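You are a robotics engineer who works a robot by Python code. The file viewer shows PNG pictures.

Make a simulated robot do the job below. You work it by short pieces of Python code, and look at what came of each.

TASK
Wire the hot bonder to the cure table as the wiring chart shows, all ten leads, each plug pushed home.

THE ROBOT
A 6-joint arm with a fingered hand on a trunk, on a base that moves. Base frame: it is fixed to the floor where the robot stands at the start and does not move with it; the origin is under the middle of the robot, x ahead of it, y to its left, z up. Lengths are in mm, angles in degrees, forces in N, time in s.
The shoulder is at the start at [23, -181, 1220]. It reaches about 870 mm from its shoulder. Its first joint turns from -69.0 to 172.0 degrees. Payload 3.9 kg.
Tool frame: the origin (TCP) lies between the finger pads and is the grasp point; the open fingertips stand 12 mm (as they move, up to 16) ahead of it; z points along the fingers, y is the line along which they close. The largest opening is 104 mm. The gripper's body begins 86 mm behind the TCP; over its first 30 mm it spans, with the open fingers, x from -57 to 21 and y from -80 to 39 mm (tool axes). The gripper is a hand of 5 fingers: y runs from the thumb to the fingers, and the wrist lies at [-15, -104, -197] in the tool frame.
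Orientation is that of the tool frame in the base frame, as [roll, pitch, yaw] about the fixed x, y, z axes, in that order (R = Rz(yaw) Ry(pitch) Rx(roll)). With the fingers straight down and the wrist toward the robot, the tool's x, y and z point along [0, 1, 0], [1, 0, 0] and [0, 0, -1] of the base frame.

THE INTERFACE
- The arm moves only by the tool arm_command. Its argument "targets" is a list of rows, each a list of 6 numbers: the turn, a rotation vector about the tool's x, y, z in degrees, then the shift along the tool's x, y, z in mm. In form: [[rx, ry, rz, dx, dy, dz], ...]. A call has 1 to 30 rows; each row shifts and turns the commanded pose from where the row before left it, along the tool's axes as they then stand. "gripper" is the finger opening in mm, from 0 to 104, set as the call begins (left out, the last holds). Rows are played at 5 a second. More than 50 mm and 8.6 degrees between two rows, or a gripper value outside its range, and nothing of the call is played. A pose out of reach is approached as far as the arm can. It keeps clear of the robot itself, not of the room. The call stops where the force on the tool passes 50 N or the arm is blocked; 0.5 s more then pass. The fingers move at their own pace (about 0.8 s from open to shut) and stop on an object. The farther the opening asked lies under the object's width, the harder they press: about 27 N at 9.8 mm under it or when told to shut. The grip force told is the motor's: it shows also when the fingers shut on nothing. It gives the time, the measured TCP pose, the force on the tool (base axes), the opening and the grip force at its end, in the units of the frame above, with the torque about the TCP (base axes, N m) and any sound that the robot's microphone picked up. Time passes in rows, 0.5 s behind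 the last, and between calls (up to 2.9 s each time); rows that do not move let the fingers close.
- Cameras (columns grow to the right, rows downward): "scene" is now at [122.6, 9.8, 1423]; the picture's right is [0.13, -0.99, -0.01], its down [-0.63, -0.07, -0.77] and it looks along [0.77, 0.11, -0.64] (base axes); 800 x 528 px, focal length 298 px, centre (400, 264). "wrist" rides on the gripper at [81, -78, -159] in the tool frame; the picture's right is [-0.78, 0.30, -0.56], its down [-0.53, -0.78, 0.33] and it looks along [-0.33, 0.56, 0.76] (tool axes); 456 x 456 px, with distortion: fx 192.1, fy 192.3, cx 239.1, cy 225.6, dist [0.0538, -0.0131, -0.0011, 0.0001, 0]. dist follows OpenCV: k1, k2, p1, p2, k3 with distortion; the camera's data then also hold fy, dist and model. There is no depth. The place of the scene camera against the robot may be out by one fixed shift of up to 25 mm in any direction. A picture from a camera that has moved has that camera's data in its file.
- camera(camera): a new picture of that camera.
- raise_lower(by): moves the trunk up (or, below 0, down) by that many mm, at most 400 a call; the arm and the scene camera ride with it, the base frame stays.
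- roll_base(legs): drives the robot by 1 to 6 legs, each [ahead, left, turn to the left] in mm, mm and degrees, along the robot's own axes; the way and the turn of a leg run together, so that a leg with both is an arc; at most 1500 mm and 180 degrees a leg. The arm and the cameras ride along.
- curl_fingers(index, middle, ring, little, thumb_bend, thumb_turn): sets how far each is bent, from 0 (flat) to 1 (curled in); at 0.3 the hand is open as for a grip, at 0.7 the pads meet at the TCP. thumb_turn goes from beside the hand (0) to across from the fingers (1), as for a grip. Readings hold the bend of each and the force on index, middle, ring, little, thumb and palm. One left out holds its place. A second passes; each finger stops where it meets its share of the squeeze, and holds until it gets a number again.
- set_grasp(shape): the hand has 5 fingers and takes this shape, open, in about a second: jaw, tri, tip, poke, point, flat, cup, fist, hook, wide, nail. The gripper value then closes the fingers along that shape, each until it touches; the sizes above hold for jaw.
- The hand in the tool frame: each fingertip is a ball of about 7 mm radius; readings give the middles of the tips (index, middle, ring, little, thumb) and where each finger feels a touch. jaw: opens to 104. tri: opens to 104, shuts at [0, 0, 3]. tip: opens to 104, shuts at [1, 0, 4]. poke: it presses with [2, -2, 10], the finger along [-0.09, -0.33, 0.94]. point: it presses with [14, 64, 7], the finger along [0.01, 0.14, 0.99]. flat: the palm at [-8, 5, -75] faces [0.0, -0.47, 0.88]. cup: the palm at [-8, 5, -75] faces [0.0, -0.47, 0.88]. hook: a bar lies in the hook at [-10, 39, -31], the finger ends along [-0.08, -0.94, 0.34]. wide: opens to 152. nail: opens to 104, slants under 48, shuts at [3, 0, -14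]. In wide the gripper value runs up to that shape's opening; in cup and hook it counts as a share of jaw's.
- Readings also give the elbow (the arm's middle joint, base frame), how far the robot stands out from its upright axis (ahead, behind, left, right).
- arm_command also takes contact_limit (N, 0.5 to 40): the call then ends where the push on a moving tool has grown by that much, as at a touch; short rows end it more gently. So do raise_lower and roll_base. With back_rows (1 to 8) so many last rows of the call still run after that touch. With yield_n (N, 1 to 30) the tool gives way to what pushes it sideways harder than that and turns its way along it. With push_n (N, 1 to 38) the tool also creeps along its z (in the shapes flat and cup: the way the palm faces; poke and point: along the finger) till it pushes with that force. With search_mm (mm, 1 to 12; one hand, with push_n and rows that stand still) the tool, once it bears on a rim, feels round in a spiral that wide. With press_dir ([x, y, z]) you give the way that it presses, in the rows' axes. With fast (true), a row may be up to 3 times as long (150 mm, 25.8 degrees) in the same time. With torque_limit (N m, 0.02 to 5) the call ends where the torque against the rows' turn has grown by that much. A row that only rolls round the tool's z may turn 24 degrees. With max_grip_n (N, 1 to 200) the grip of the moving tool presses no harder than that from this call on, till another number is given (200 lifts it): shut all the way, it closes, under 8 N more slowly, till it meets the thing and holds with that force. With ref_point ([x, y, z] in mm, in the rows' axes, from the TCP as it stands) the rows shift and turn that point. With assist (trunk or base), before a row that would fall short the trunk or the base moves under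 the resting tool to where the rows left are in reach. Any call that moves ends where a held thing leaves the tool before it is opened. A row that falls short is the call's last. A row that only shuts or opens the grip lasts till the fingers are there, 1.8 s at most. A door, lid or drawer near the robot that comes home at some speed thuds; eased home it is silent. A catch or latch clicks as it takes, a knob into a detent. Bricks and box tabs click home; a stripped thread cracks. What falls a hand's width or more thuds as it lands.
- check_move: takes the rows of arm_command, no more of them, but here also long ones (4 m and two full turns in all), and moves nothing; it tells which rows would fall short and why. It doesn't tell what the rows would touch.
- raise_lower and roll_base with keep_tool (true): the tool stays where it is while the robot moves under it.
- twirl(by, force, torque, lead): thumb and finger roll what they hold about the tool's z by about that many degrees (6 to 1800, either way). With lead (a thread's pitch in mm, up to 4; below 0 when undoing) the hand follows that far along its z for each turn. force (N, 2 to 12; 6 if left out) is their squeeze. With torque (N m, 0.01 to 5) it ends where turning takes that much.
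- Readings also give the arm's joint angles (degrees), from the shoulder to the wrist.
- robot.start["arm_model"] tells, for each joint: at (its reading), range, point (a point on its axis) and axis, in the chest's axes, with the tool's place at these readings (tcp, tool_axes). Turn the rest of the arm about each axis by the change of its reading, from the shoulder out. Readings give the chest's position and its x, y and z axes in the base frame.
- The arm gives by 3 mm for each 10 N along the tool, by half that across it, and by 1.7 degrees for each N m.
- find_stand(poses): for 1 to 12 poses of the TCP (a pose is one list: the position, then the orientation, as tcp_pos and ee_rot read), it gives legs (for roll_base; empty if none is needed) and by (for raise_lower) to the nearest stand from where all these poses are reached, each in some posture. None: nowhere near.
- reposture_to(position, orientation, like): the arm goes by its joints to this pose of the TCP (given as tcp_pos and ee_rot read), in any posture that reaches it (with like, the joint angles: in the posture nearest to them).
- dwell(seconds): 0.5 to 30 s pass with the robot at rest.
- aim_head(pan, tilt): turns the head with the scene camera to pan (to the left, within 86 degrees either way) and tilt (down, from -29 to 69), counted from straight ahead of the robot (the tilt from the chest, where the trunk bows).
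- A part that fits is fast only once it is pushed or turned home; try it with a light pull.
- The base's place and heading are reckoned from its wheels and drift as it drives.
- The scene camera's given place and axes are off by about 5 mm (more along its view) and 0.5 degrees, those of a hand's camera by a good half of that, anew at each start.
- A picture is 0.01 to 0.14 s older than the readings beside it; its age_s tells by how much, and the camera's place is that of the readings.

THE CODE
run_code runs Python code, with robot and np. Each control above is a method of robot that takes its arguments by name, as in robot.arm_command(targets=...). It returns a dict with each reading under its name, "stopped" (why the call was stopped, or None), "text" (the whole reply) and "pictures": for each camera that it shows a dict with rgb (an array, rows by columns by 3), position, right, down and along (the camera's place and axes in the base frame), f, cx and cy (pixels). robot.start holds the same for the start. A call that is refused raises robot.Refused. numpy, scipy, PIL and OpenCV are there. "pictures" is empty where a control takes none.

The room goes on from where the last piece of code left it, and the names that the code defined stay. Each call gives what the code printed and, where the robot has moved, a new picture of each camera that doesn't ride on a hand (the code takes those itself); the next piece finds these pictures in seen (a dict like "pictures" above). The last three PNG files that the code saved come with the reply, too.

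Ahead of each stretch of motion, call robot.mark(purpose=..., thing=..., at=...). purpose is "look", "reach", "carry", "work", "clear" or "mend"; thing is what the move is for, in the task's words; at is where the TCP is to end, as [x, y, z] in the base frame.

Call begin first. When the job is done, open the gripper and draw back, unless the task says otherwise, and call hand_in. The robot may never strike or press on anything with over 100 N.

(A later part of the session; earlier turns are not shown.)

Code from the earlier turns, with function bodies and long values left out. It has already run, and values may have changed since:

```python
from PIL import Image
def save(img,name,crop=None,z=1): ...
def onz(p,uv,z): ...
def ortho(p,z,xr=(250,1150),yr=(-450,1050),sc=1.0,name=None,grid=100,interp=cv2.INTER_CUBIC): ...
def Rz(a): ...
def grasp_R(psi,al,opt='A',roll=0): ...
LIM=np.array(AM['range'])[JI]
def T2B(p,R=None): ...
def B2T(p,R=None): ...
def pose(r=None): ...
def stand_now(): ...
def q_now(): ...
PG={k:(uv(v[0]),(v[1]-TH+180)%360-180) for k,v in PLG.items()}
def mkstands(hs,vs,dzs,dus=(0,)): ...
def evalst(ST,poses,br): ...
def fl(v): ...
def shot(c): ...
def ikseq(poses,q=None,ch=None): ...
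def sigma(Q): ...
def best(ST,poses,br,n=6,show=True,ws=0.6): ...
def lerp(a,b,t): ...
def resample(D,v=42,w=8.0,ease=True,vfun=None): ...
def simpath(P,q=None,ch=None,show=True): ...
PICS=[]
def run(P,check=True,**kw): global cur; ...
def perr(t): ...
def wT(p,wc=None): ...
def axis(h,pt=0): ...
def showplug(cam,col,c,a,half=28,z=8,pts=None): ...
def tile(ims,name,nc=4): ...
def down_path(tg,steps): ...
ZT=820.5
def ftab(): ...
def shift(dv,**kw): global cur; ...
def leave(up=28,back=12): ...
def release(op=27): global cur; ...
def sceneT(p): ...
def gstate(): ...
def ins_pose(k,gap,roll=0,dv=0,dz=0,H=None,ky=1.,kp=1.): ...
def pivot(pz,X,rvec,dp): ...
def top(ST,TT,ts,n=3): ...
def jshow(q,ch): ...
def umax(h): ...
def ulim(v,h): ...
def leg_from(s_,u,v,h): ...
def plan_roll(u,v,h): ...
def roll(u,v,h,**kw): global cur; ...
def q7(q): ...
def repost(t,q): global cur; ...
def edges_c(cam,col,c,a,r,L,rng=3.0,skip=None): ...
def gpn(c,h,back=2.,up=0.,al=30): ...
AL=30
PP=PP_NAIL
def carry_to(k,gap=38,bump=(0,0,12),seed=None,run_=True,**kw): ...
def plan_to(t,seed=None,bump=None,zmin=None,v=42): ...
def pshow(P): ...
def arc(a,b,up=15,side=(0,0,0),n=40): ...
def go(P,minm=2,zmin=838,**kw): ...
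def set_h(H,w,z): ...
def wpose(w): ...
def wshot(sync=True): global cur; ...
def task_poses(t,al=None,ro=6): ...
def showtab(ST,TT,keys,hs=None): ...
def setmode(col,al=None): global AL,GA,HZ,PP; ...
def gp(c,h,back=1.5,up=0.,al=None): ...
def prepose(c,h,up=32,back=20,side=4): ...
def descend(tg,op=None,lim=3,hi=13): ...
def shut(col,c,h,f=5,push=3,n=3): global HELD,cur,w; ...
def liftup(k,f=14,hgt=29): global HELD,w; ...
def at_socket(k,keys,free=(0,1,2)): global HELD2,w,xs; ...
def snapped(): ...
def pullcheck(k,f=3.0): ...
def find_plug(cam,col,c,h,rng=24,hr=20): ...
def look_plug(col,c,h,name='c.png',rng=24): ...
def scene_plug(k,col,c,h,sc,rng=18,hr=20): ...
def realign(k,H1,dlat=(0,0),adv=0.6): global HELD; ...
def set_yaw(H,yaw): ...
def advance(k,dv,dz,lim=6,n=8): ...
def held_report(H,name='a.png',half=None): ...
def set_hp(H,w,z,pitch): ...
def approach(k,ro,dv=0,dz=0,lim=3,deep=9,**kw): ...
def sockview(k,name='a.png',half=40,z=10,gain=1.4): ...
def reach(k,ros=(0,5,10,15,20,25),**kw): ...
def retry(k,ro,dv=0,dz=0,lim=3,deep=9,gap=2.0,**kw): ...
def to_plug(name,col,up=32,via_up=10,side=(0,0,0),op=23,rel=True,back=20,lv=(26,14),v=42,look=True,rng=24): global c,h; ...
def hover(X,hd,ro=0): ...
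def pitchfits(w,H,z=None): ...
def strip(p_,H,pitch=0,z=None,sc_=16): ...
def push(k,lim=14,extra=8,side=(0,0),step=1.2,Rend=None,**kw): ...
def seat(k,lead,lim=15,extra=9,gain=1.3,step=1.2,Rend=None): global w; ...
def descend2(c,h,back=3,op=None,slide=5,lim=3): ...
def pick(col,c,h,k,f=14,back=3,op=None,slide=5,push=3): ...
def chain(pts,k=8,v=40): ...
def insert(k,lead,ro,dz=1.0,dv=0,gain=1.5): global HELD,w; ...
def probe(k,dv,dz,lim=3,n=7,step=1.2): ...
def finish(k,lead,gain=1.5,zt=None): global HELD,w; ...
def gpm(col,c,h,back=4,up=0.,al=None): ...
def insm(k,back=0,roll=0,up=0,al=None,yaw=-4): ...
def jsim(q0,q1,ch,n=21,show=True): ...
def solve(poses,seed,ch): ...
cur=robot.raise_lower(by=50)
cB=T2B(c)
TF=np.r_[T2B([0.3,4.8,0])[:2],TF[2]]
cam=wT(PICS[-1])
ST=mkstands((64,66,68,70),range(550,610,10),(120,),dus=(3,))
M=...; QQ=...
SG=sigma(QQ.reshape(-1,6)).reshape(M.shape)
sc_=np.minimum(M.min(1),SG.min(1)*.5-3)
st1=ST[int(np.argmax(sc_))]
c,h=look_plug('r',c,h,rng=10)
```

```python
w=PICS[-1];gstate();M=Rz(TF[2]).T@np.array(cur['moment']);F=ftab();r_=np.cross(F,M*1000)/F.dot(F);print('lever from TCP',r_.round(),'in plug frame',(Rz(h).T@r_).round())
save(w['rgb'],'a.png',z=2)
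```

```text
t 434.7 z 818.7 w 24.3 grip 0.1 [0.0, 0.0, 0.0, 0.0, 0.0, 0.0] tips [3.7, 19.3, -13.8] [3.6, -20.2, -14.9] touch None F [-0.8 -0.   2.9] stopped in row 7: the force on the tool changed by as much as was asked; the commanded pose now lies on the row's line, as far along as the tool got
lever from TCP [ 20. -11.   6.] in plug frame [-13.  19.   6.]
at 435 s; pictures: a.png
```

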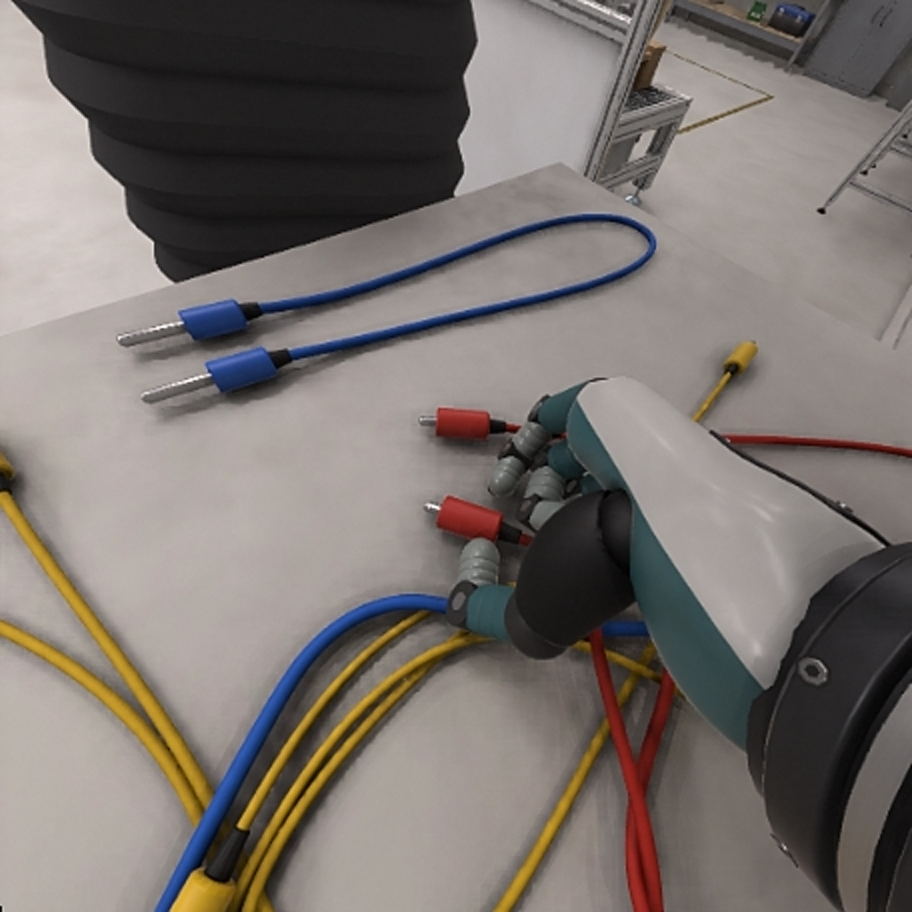

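```python
c,h=look_plug('r',c,h,rng=6);tg=gp(c,h,6);a=pose()
P=[lerp(a,(tg[0]+[0,0,2],tg[1]),0.5),(tg[0]+[0,0,2],tg[1])]+down_path(tg,[0.7,-0.6,-1.9,-3.2,-4.5]);run(P,contact_limit=3.5);gstate();print(perr(tg))
w=wshot();tile([showplug(wT(w),'r',c,axis(h),48,9)],'a.png',1)
```

```text
plug [593.2 346.1 828.2] -150.7 res 0.14 frac 0.97 moved [ 0.8 -1. ]
STOP stopped in row 3: the force on the tool changed by as much as was asked; the commanded pose now lies on the row's line, as far along as the tool got
t 435.9 z 819.4 w 24.7 grip 0.0 [0.0, 0.0, 0.0, 0.0, 0.1, 0.0] tips [3.7, 19.3, -13.8] [2.4, -19.5, -16.1] touch None F [-0.2  2.5  3.5] stopped in row 3: the force on the tool changed by as much as was asked; the commanded pose now lies on the row's line, as far along as the tool got
(array([2.7, 2.3, 6.2]), array([-0.2, -0.1, -0.6]))
at 436 s; pictures: scene, c.png, a.png
```

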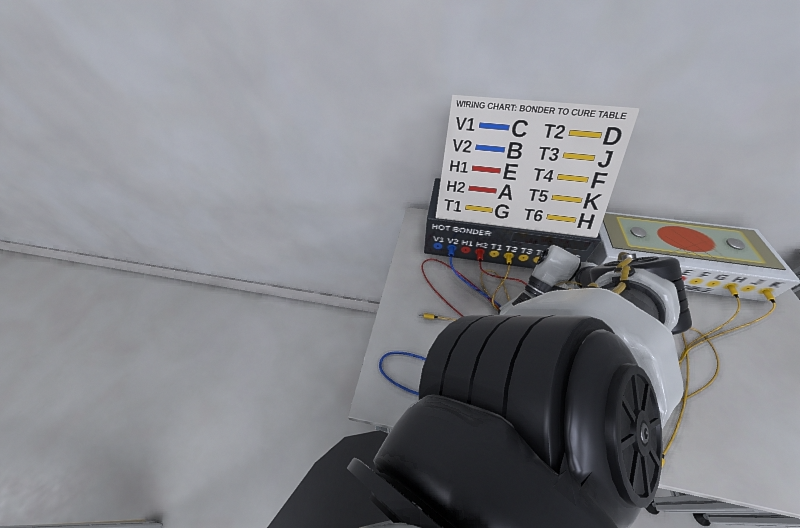

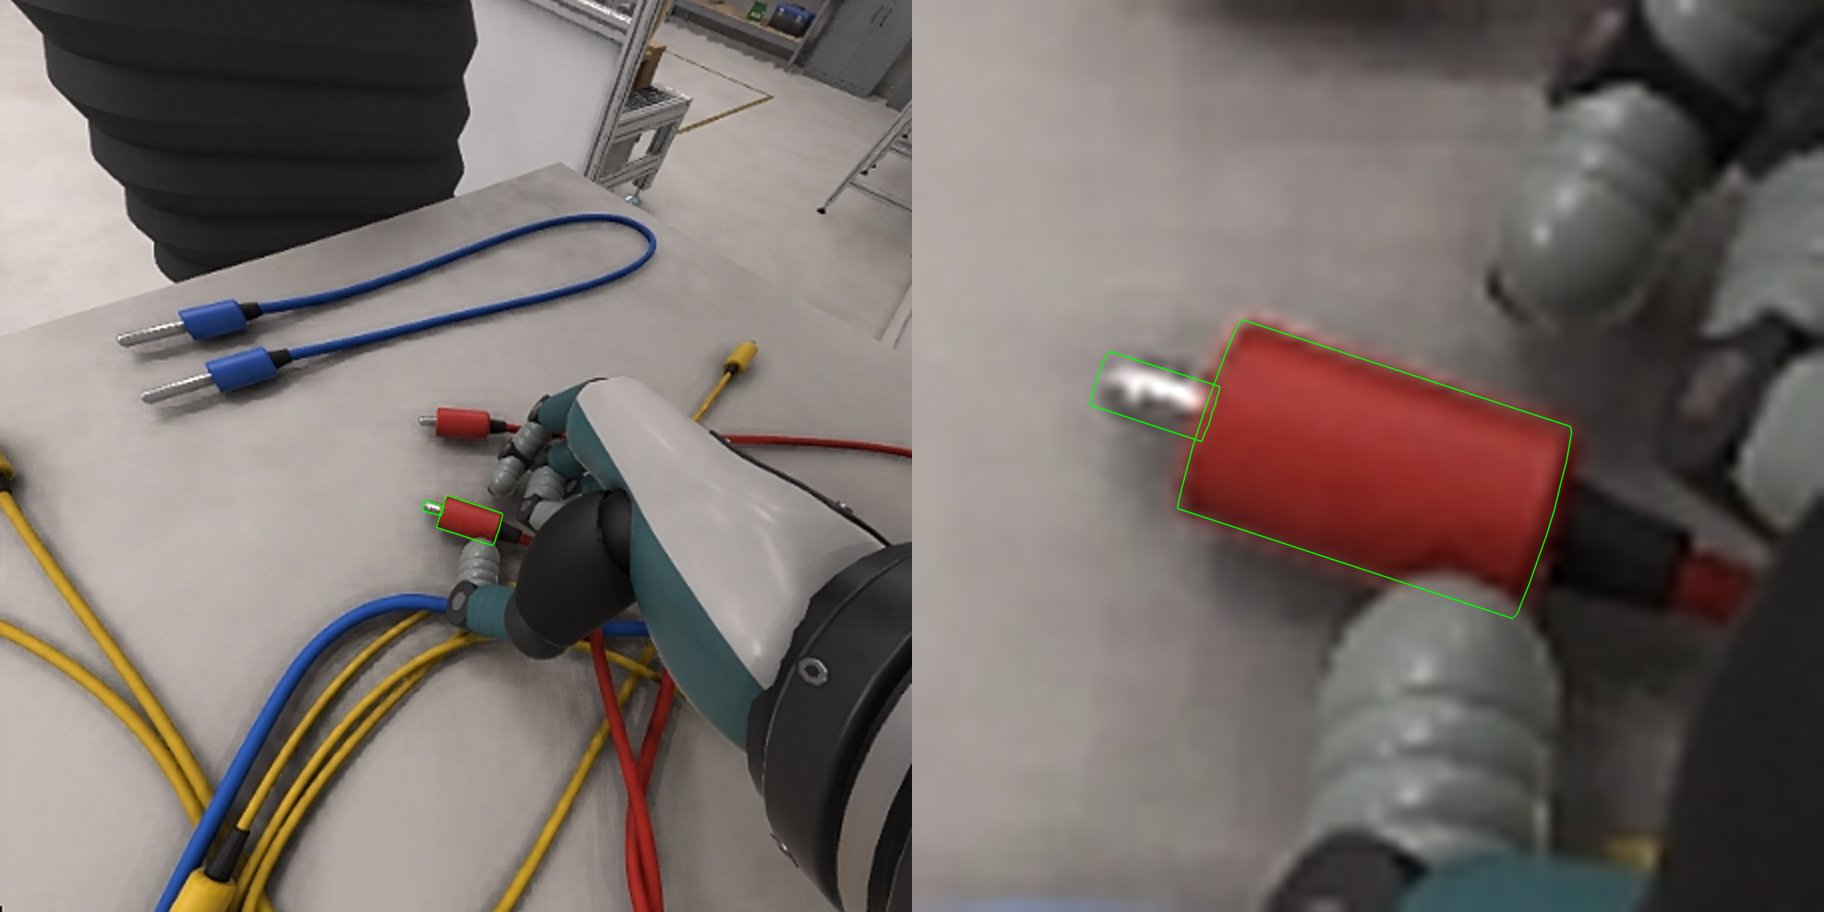

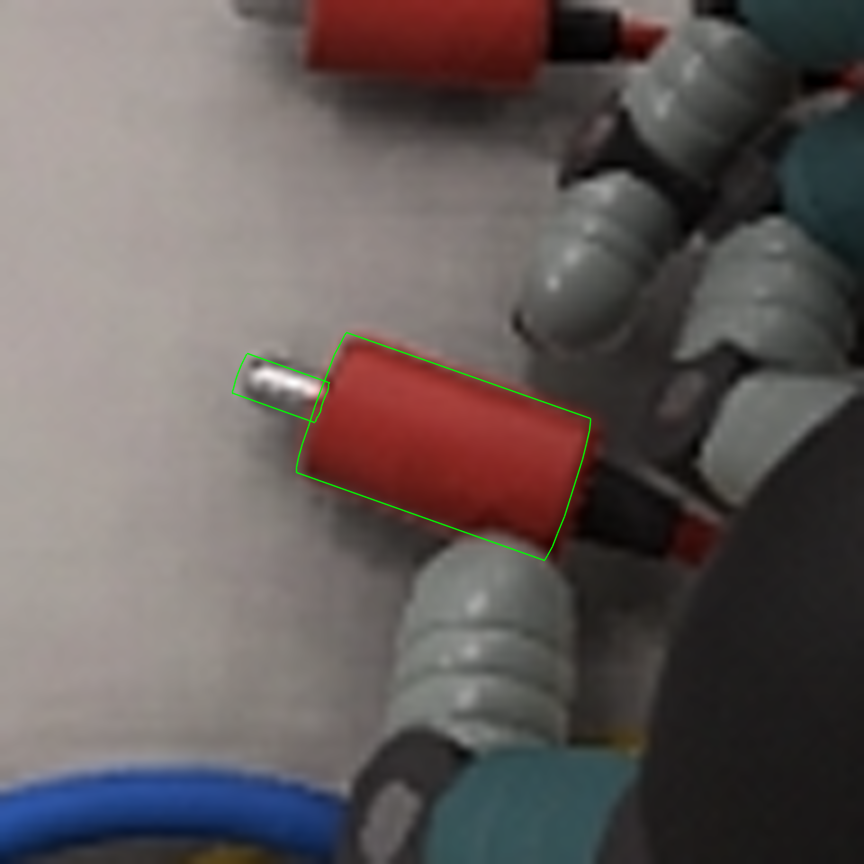

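```python
import inspect
w=wshot();Image.fromarray(w['rgb']).resize((912,912),Image.LANCZOS).save('a.png')
sc=sceneT(shot('scene'));print(type(sc))
Image.fromarray(sc['rgb']).resize((1600,1056),Image.LANCZOS).save('b.png')
ortho(sc,ZT+5,(350,880),(-100,650),1.6,'c.png')
gstate();print(pose()[0],c,h)
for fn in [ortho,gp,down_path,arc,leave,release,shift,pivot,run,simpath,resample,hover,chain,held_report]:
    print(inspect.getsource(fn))
```

```text
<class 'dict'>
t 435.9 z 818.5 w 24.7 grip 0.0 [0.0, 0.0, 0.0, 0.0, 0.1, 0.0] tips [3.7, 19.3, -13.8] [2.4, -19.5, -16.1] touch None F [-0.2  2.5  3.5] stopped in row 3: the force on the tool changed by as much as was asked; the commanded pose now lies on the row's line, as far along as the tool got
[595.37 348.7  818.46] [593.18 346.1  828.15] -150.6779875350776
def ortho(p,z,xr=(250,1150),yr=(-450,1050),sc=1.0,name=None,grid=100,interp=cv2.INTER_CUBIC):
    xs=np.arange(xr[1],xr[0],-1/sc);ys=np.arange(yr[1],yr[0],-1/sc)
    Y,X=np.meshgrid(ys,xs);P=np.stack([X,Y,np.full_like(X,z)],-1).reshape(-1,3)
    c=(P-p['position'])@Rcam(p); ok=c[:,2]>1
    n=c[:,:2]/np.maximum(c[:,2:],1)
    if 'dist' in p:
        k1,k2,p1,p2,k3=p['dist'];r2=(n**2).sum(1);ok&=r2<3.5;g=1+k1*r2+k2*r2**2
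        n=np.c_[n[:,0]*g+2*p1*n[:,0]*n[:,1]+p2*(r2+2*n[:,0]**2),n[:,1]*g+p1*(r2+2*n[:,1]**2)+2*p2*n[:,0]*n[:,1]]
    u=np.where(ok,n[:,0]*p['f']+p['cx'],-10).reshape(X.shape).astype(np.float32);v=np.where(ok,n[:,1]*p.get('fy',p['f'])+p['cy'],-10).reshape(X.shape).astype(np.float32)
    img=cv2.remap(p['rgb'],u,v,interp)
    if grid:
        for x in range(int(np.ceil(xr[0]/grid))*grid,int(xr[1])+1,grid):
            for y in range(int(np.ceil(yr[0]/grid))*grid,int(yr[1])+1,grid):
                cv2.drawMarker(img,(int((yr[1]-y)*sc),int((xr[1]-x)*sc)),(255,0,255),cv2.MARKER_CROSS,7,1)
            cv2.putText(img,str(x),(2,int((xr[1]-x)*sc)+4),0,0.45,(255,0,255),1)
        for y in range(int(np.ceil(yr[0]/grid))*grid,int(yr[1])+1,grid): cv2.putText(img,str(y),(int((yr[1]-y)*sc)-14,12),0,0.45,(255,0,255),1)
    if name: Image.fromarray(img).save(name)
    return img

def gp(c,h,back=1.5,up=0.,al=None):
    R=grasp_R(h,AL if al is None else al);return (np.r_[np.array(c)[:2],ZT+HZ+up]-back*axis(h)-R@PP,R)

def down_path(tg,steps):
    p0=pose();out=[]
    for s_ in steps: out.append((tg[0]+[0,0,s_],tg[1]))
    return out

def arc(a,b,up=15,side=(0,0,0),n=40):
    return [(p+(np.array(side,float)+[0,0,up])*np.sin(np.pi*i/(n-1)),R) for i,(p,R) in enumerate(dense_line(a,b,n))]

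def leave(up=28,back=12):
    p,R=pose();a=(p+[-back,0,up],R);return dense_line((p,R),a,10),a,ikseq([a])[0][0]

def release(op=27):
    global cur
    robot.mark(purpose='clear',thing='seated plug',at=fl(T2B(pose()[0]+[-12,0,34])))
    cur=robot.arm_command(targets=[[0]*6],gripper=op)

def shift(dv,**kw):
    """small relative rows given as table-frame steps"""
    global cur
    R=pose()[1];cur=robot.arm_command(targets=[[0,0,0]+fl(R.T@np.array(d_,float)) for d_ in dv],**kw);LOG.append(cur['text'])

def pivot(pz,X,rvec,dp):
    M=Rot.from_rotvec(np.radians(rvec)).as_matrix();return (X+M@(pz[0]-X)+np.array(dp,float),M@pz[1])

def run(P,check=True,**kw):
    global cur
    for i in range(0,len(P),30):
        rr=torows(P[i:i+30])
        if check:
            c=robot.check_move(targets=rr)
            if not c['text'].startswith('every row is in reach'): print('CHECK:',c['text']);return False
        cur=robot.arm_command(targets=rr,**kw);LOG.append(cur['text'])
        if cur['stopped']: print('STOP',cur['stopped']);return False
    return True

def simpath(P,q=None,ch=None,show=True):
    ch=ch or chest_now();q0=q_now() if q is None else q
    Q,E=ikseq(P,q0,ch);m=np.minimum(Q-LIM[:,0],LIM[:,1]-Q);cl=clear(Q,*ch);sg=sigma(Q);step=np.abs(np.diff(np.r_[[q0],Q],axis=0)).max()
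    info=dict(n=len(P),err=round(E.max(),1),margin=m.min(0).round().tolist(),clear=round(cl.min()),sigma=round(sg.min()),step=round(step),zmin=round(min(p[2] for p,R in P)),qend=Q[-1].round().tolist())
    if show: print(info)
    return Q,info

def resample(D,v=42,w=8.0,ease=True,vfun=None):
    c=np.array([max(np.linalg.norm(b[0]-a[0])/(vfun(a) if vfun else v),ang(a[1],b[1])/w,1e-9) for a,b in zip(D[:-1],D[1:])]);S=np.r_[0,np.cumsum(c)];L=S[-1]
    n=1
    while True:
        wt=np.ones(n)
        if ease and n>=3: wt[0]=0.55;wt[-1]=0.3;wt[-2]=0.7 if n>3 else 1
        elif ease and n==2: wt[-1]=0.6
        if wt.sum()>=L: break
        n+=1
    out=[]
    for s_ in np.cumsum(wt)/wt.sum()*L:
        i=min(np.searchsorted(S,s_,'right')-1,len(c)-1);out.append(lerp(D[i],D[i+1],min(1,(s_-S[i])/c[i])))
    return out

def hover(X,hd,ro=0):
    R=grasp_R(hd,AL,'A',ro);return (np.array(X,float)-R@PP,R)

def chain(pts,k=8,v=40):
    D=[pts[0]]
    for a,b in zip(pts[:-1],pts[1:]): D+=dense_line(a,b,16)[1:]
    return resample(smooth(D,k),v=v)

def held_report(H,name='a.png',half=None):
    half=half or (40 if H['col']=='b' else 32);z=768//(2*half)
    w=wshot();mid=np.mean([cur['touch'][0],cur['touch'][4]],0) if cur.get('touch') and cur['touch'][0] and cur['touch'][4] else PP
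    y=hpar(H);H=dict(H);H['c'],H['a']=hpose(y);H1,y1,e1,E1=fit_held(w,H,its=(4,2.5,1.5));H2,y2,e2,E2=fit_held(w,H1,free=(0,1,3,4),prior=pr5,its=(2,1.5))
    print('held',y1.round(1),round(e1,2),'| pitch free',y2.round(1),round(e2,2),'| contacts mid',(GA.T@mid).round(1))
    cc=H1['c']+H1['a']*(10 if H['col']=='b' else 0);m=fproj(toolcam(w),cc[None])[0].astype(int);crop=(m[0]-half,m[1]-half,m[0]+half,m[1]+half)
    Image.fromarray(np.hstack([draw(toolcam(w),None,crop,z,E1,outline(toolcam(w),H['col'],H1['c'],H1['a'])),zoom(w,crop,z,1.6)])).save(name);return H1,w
at 436 s; pictures: a.png, b.png, c.png
```

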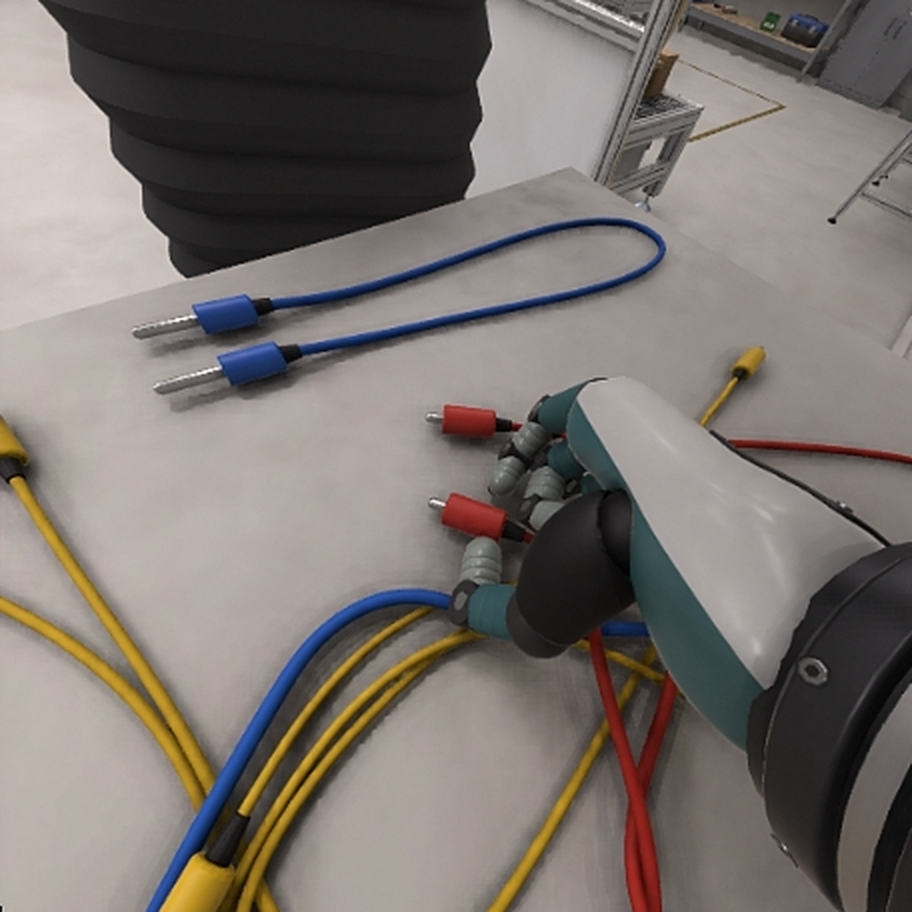

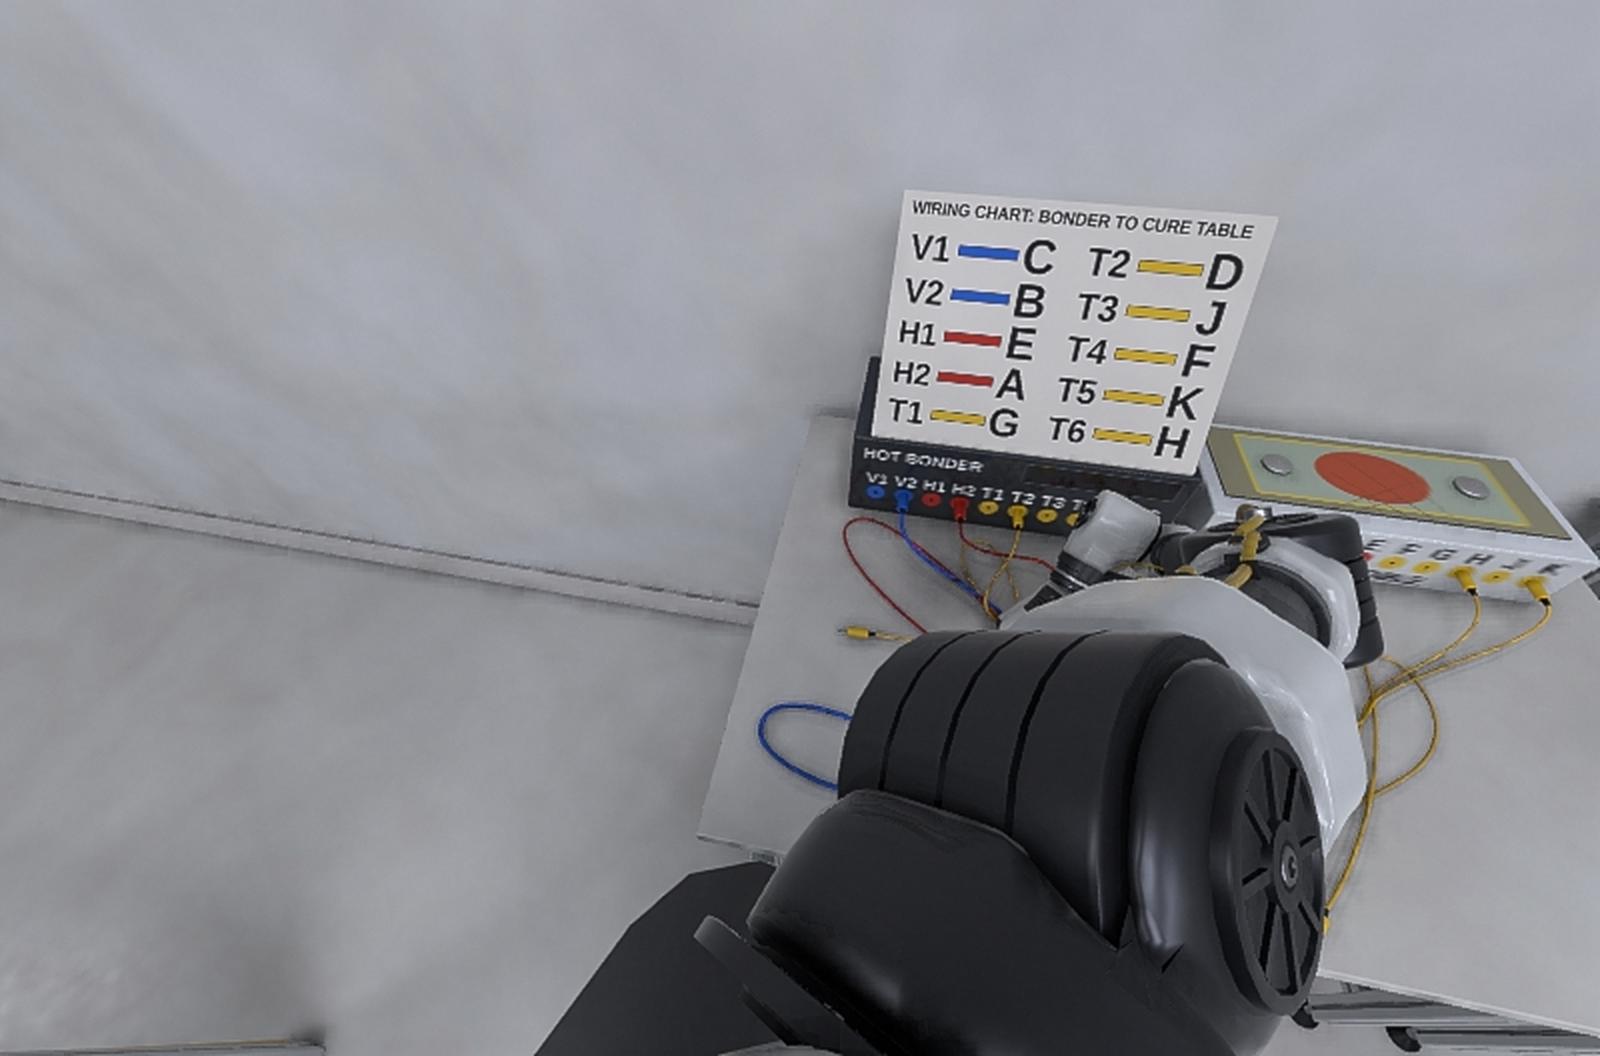

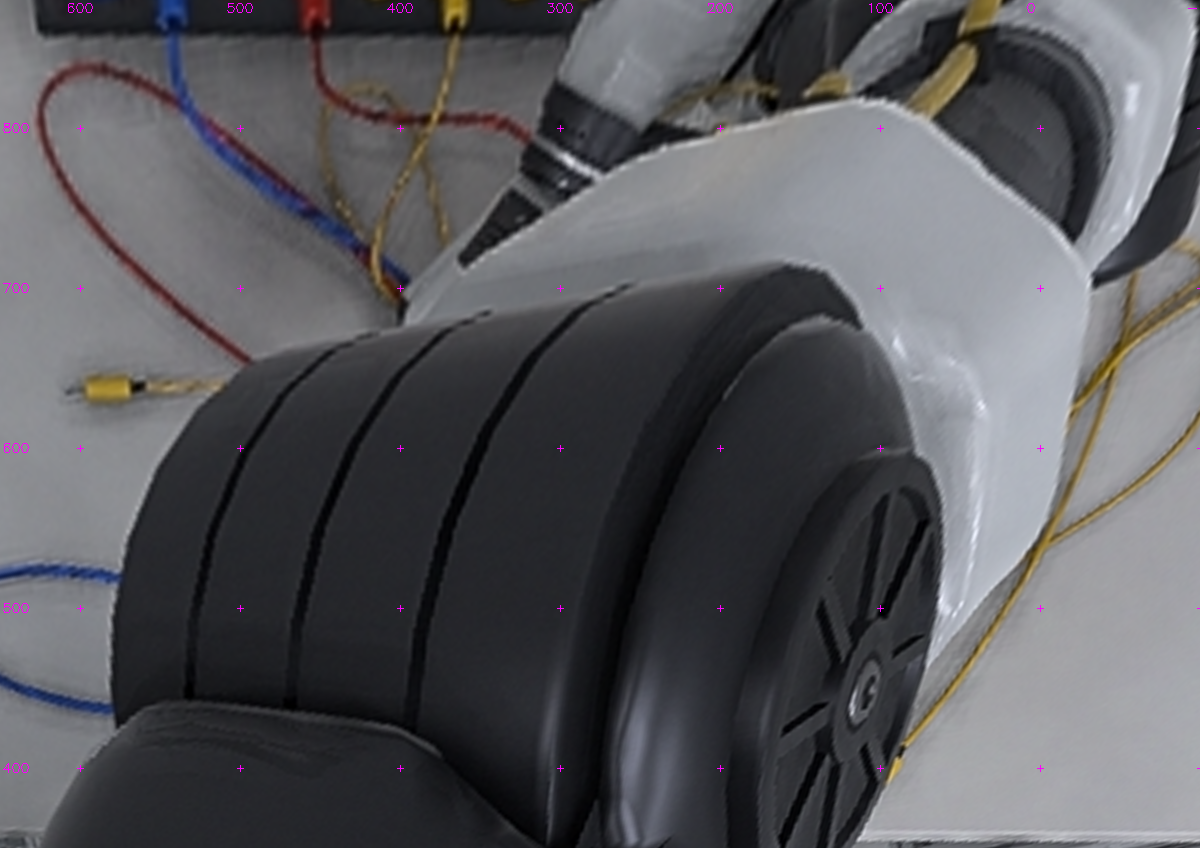

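```python
def gpr(c,h,back=1.5,up=0.,ro=0):
    R=grasp_R(h,AL,'A',ro);return (np.r_[np.array(c)[:2],ZT+HZ+up]-back*axis(h)-R@PP,R)
T=np.array(cur['fingertips'])
for ro in (0,7,-7):
    t=gpr(c,h,6,2.3,ro);X=t[0]+T@t[1].T;print(ro,(X[:,2]-ZT).round(1),((X-c)@axis(h+90)).round(1),((X-c)@axis(h)).round(1))
X=pose()[0]+T@pose()[1].T;print('now',(X[:,2]-ZT).round(1),((X-c)@axis(h+90)).round(1),((X-c)@axis(h)).round(1))
P=[gpr(c,h,8.5,6.5,4),gpr(c,h,7,5.5,7)]+[gpr(c,h,6,u,7) for u in (4.2,3,1.8,0.6,-0.6,-1.8)]
simpath(P)
```

```text
0 [ 9.  33.4 33.4 34.6 10.5] [-19.3   3.9   7.1   8.   19.5] [ -4.5 -29.9 -48.8 -62.7  -6.7]
7 [ 6.7 33.7 34.1 35.4 12.9] [-19.1   0.9   4.1   4.9  19.2] [ -4.5 -29.9 -48.8 -62.7  -6.7]
-7 [11.4 32.7 32.3 33.4  8.1] [-19.2   6.8  10.   11.   19.5] [ -4.5 -29.9 -48.8 -62.7  -6.7]
now [11.9 36.3 36.3 37.5 13.5] [-20.5   2.9   6.3   7.4  18.3] [ -6.1 -31.3 -50.2 -64.1  -7.9]
{'n': 8, 'err': np.float64(0.0), 'margin': [15.0, 83.0, 41.0, 113.0, 35.0, 113.0], 'clear': 47, 'sigma': 35, 'step': 5, 'zmin': 811, 'qend': [-48.0, 60.0, 45.0, -51.0, 77.0, 59.0]}
at 436 s; pictures: none, as the robot has not moved
```

```python
robot.mark(purpose='reach',thing='red lead plug',at=fl(T2B(gpr(c,h,6,2,6)[0])))
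P=[gpr(c,h,8,5.8,4),gpr(c,h,6.5,4.6,6.5)]+[gpr(c,h,6,u,6.5) for u in (3.3,2,0.8,-0.5,-1.8)]
run(P,contact_limit=2.5);gstate()
X=pose()[0]+np.array(cur['fingertips'])@pose()[1].T;print('now',(X[:,2]-ZT).round(1),((X-c)@axis(h+90)).round(1),((X-c)@axis(h)).round(1))
w=wshot();tile([showplug(wT(w),'r',c,axis(h),48,9)],'a.png',1)
```

```text
STOP stopped in row 6: the force on the tool changed by as much as was asked; the commanded pose now lies on the row's line, as far along as the tool got
t 437.6 z 816.4 w 23.9 grip 0.1 [2.0, 0.1, 0.1, 0.0, 0.1, 0.0] tips [2.1, 18.8, -14.3] [3.2, -20.6, -14.3] touch [[-3.2, 22.5, -8.0], None, None, None, None] F [ 0.1 -0.3  1.8] stopped in row 6: the force on the tool changed by as much as was asked; the commanded pose now lies on the row's line, as far along as the tool got
now [ 7.7 34.6 34.9 36.3 12.2] [-15.7   4.    6.8   7.4  23.4] [ -5.4 -29.3 -48.3 -62.2  -5. ]
at 438 s; pictures: scene, a.png
```

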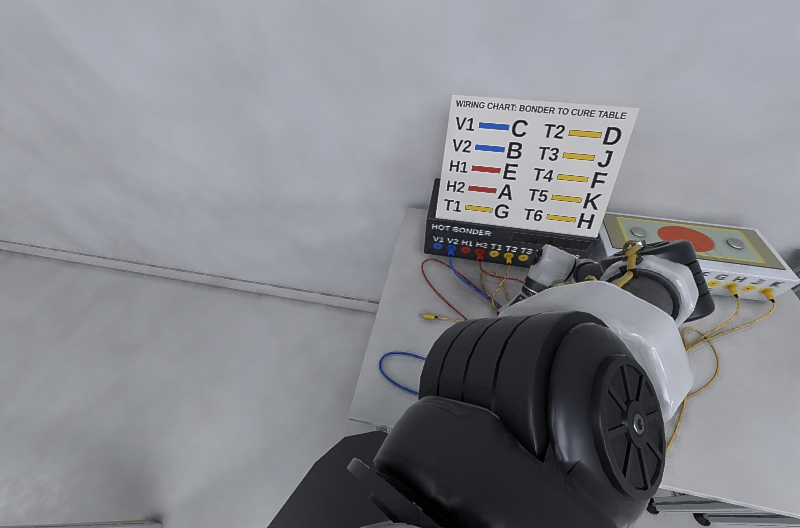

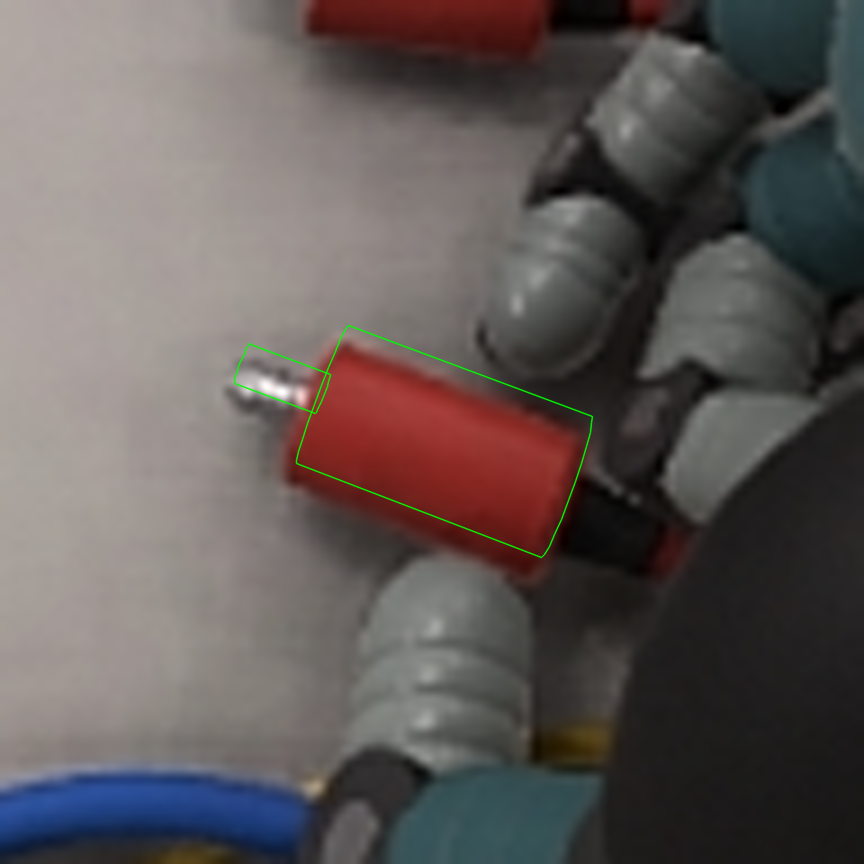

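```python
c2,h2,e,fr=find_plug(wT(w),'r',c,h,8);print(c2,h2,e,fr)
c,h=c2,h2
shut('r',c,h,push=2.5)
X=pose()[0]+np.array(cur['fingertips'])@pose()[1].T;print('now',(X[:,2]-ZT).round(1),((X-c)@axis(h+90)).round(1),((X-c)@axis(h)).round(1))
```

```text
[594.05 343.98 828.15] -151.96743321809544 0.16398782035466297 0.9891304347826086
t 439.6 z 815.1 w 9.3 grip 4.7 [7.7, 0.0, 0.0, 0.0, 6.3, 0.0] tips [3.5, 11.1, -13.6] [3.0, -13.6, -15.6] touch [[3.1, 7.8, -12.8], None, None, None, [2.8, -8.1, -13.5]] F [-0.1 -1.   3.1] None
expected [ 2.2 -0.6 13.2 -2.   0.3]
held [ 0.2  0.7 13.2 -1.   0.3] 0.08 | pitch free [ 0.1  0.7 13.2 -1.4 -0.7] 0.07 | contacts mid [-3.1  0.1 13.1]
now [ 7.4 43.4 40.7 42.6 11.6] [-11.5  -1.7   0.4   0.6  12.9] [ -4.  -33.1 -52.2 -64.5  -6.2]
at 440 s; pictures: scene, b.png
```

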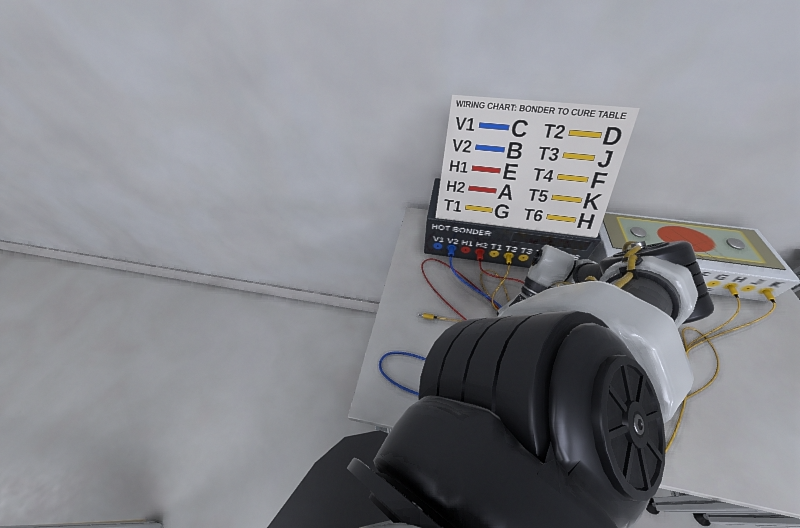

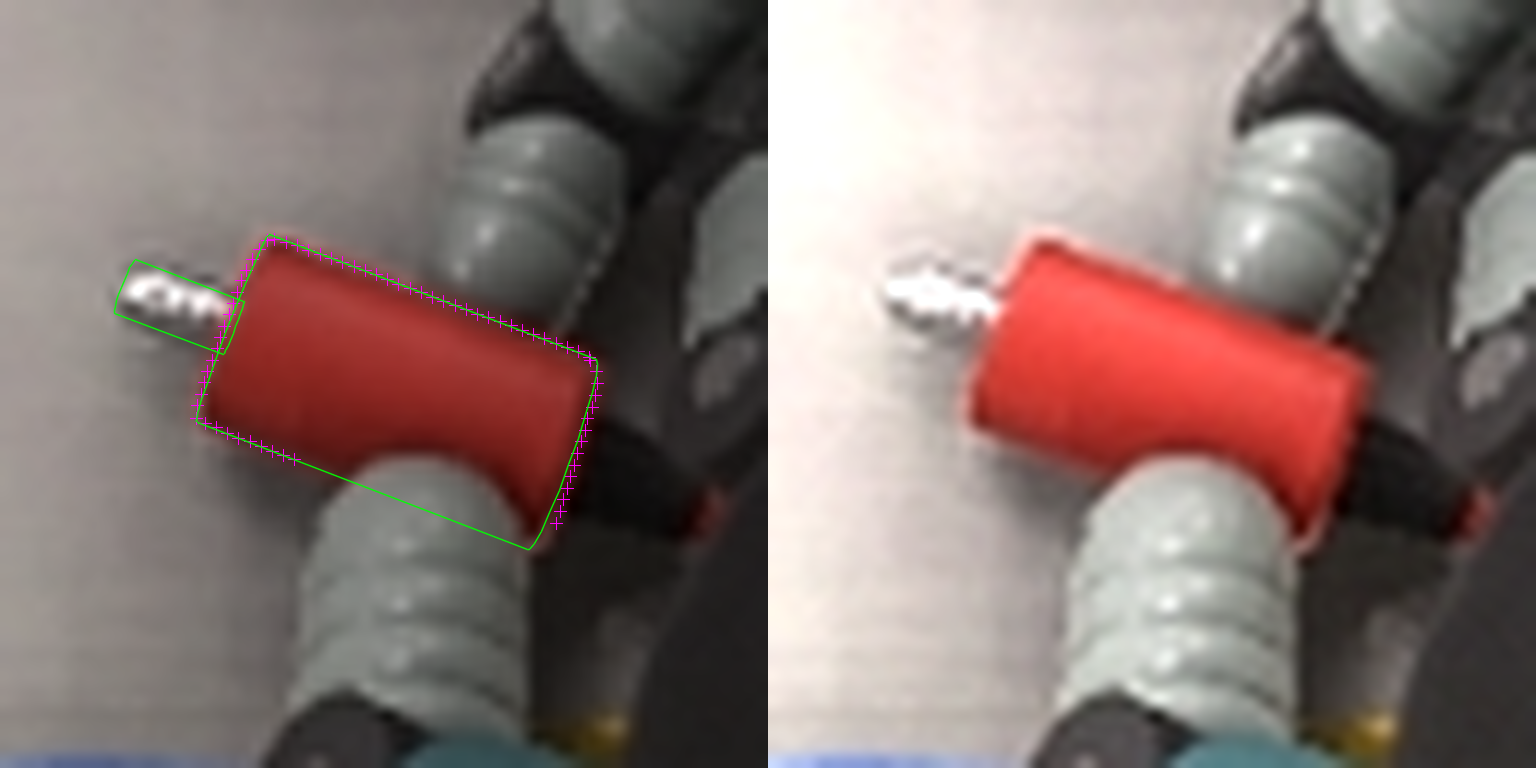

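```python
liftup('H1',16)
w=wshot();Image.fromarray(w['rgb']).resize((912,912),Image.LANCZOS).save('b.png')
```

```text
t 441.3 z 842.9 w 7.8 grip 16.2 [15.0, 0.0, 0.1, 0.0, 15.2, 0.1] tips [5.1, 9.8, -13.6] [1.9, -13.8, -15.4] touch [[4.8, 5.5, -12.2], None, None, None, [4.8, -8.9, -11.3]] F [0.4 1.  0. ] None
held [ 0.7  1.3 13.2  5.4  0.3] 0.1 | pitch free [ 0.6  1.3 13.2  4.9 -0.8] 0.1 | contacts mid [-0.8  1.7 12.7]
at 441 s; pictures: scene, a.png, b.png
```

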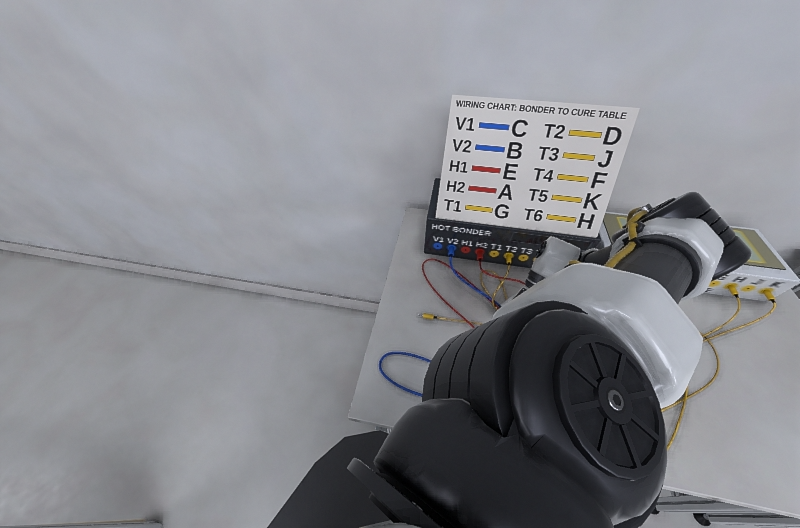

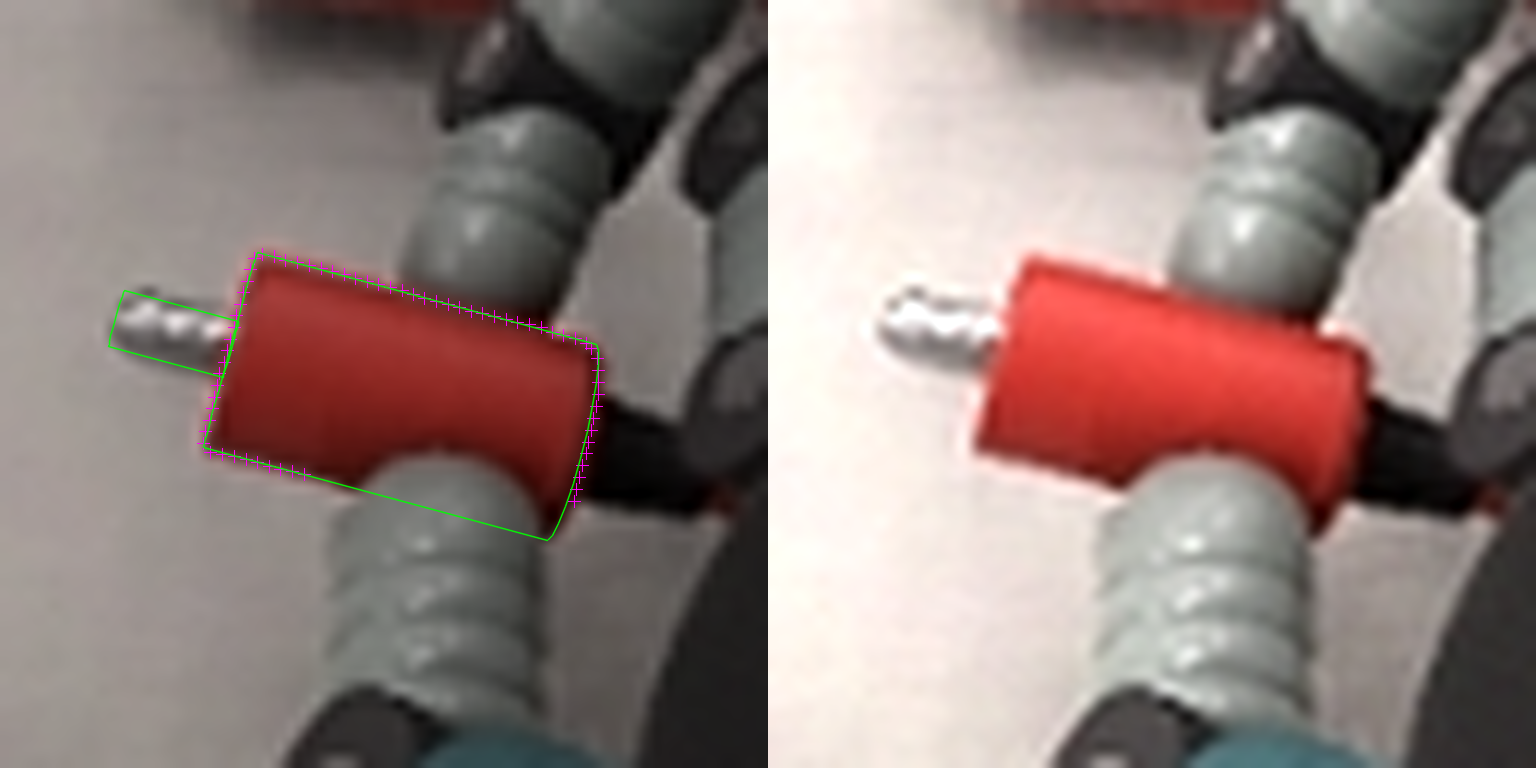

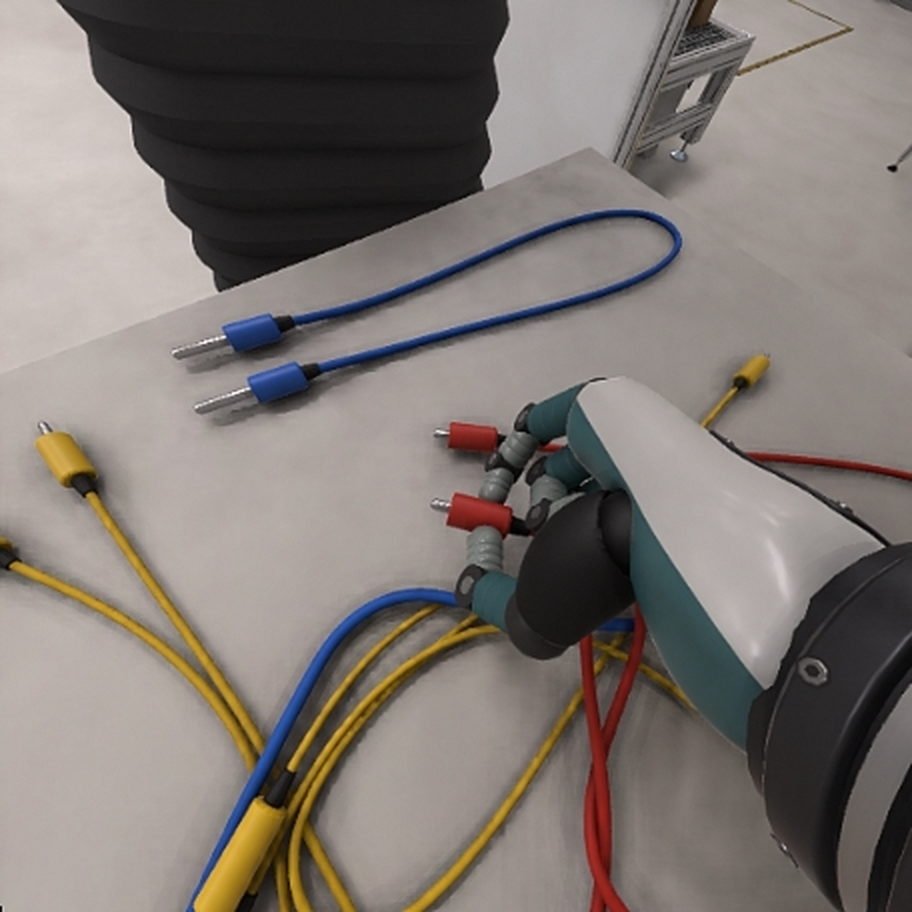

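```python
reach('H1')
ROLL=8
t=ins_pose('H1',32,ROLL)
P=chain([pose(),hover((600,400,885),-110,7),hover((690,485,892),-25,8),(t[0]+[-25,0,6],t[1]),t]);pshow(P);simpath(P)
```

```text
0 [2.0, 57.0, 56.0, -162.0, 86.0, -31.0] m 2.0 E [0. 0. 0.] cl [21. 12.  4.] sg [66. 65. 63.]
5 [-2.0, 60.0, 57.0, -154.0, 82.0, -29.0] m 10.0 E [0. 0. 0.] cl [25. 15.  7.] sg [64. 64. 63.]
10 [-7.0, 63.0, 58.0, -146.0, 77.0, -28.0] m 18.0 E [0. 0. 0.] cl [27. 18. 10.] sg [62. 62. 62.]
15 [-11.0, 65.0, 59.0, -139.0, 72.0, -26.0] m 25.0 E [0. 0. 0.] cl [29. 20. 12.] sg [58. 59. 59.]
20 [-88.0, 113.0, 58.0, -59.0, 26.0, -22.0] m -22.0 E [0. 0. 0.] cl [30. 21. 13.] sg [38. 37. 37.]
25 [-86.0, 110.0, 59.0, -56.0, 23.0, -27.0] m -20.0 E [0. 0. 0.] cl [31. 21. 13.] sg [33. 32. 32.]
[[598, 353, 862], [598, 363, 867], [599, 374, 872], [599, 383, 877], [600, 393, 882], [603, 403, 885], [610, 411, 886], [618, 418, 886], [626, 426, 887], [634, 434, 888], [642, 442, 888], [650, 449, 889], [659, 457, 890], [667, 464, 890], [675, 472, 891], [683, 479, 892], [699, 486, 890], [729, 492, 882], [761, 497, 875], [786, 499, 868], [798, 499, 866]]
{'n': 21, 'err': np.float64(26.5), 'margin': [-11.0, 60.0, 56.0, 21.0, 21.0, 113.0], 'clear': 52, 'sigma': 0, 'step': 32, 'zmin': 848, 'qend': [-17.0, 65.0, 71.0, -143.0, 82.0, -17.0]}
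at 441 s; pictures: none, as the robot has not moved
```

```python
Q,inf=simpath(P,show=False);print(Q.round());print(sigma(Q).round());print(LIM)
import itertools
res=[]
for (x1,y1,z1) in [(600,380,885),(630,380,885),(640,410,885),(660,400,890),(670,430,890),(620,360,885)]:
  for h1 in (-110,-90,-70):
    for ro1 in (0,7,14):
      for ro in (8,12):
        t=ins_pose('H1',32,ro)
        Pn=chain([pose(),hover((x1,y1,z1),h1,ro1),hover((730,490,890),-12,ro),t]);Q,inf=simpath(Pn,show=False)
        res.append((min(inf['margin']),inf['err'],inf['sigma'],inf['clear'],inf['step'],(x1,y1,z1),h1,ro1,ro))
res.sort(key=lambda r:-(min(r[0],12)+min(r[2],25)*0.5-r[1]))
for r in res[:12]: print(r)
```

```text
[[ -66.   70.   58.  -35.   70.   54.]
 [ -68.   75.   62.  -35.   68.   52.]
 [ -77.   83.   67.  -29.   63.   46.]
 [ -53.   71.   64.  -61.   75.   59.]
 [ -73.   85.   72.  -43.   62.   49.]
 [ -70.   87.   73.  -50.   63.   49.]
 [ -58.   83.   73.  -64.   72.   51.]
 [ -53.   81.   74.  -73.   76.   49.]
 [ -45.   78.   75.  -84.   82.   48.]
 [ -40.   76.   76.  -92.   86.   45.]
 [ -36.   74.   78.  -99.   89.   42.]
 [ -33.   73.   80. -106.   91.   38.]
 [ -32.   72.   82. -111.   93.   33.]
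 [ -31.   72.   84. -116.   94.   29.]
 [ -30.   72.   86. -120.   94.   25.]
 [ -30.   72.   88. -124.   93.   20.]
 [ -30.   72.   88. -129.   91.   14.]
 [ -27.   71.   85. -134.   88.    4.]
 [ -24.   69.   80. -138.   84.   -7.]
 [ -19.   67.   75. -142.   82.  -14.]
 [ -17.   65.   71. -143.   82.  -17.]]
[24. 17.  0. 30.  3.  5.  7. 13. 23. 29. 34. 37. 40. 42. 43. 43. 44. 49. 54. 59. 61.]
[[ -66.  170.]
 [ -23.  147.]
 [   2.  144.]
 [-164.  164.]
 [-115.  115.]
 [-172.  172.]]
(6.0, np.float64(0.0), 27, 25, 12, (670, 430, 890), -110, 0, 8)
(6.0, np.float64(0.0), 27, 25, 12, (670, 430, 890), -110, 0, 12)
(5.0, np.float64(0.0), 27, 42, 10, (640, 410, 885), -110, 0, 8)
(5.0, np.float64(0.0), 27, 42, 12, (640, 410, 885), -110, 0, 12)
(5.0, np.float64(0.0), 27, 35, 10, (660, 400, 890), -110, 0, 8)
(5.0, np.float64(0.0), 27, 35, 11, (660, 400, 890), -110, 0, 12)
(5.0, np.float64(0.0), 27, 37, 10, (670, 430, 890), -90, 0, 8)
(5.0, np.float64(0.0), 27, 37, 11, (670, 430, 890), -90, 0, 12)
(4.0, np.float64(0.0), 27, 52, 11, (630, 380, 885), -110, 0, 8)
(4.0, np.float64(0.0), 27, 52, 12, (630, 380, 885), -110, 0, 12)
(4.0, np.float64(0.0), 27, 52, 11, (630, 380, 885), -90, 0, 8)
(4.0, np.float64(0.0), 27, 54, 12, (630, 380, 885), -90, 0, 12)
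at 441 s; pictures: none, as the robot has not moved
```

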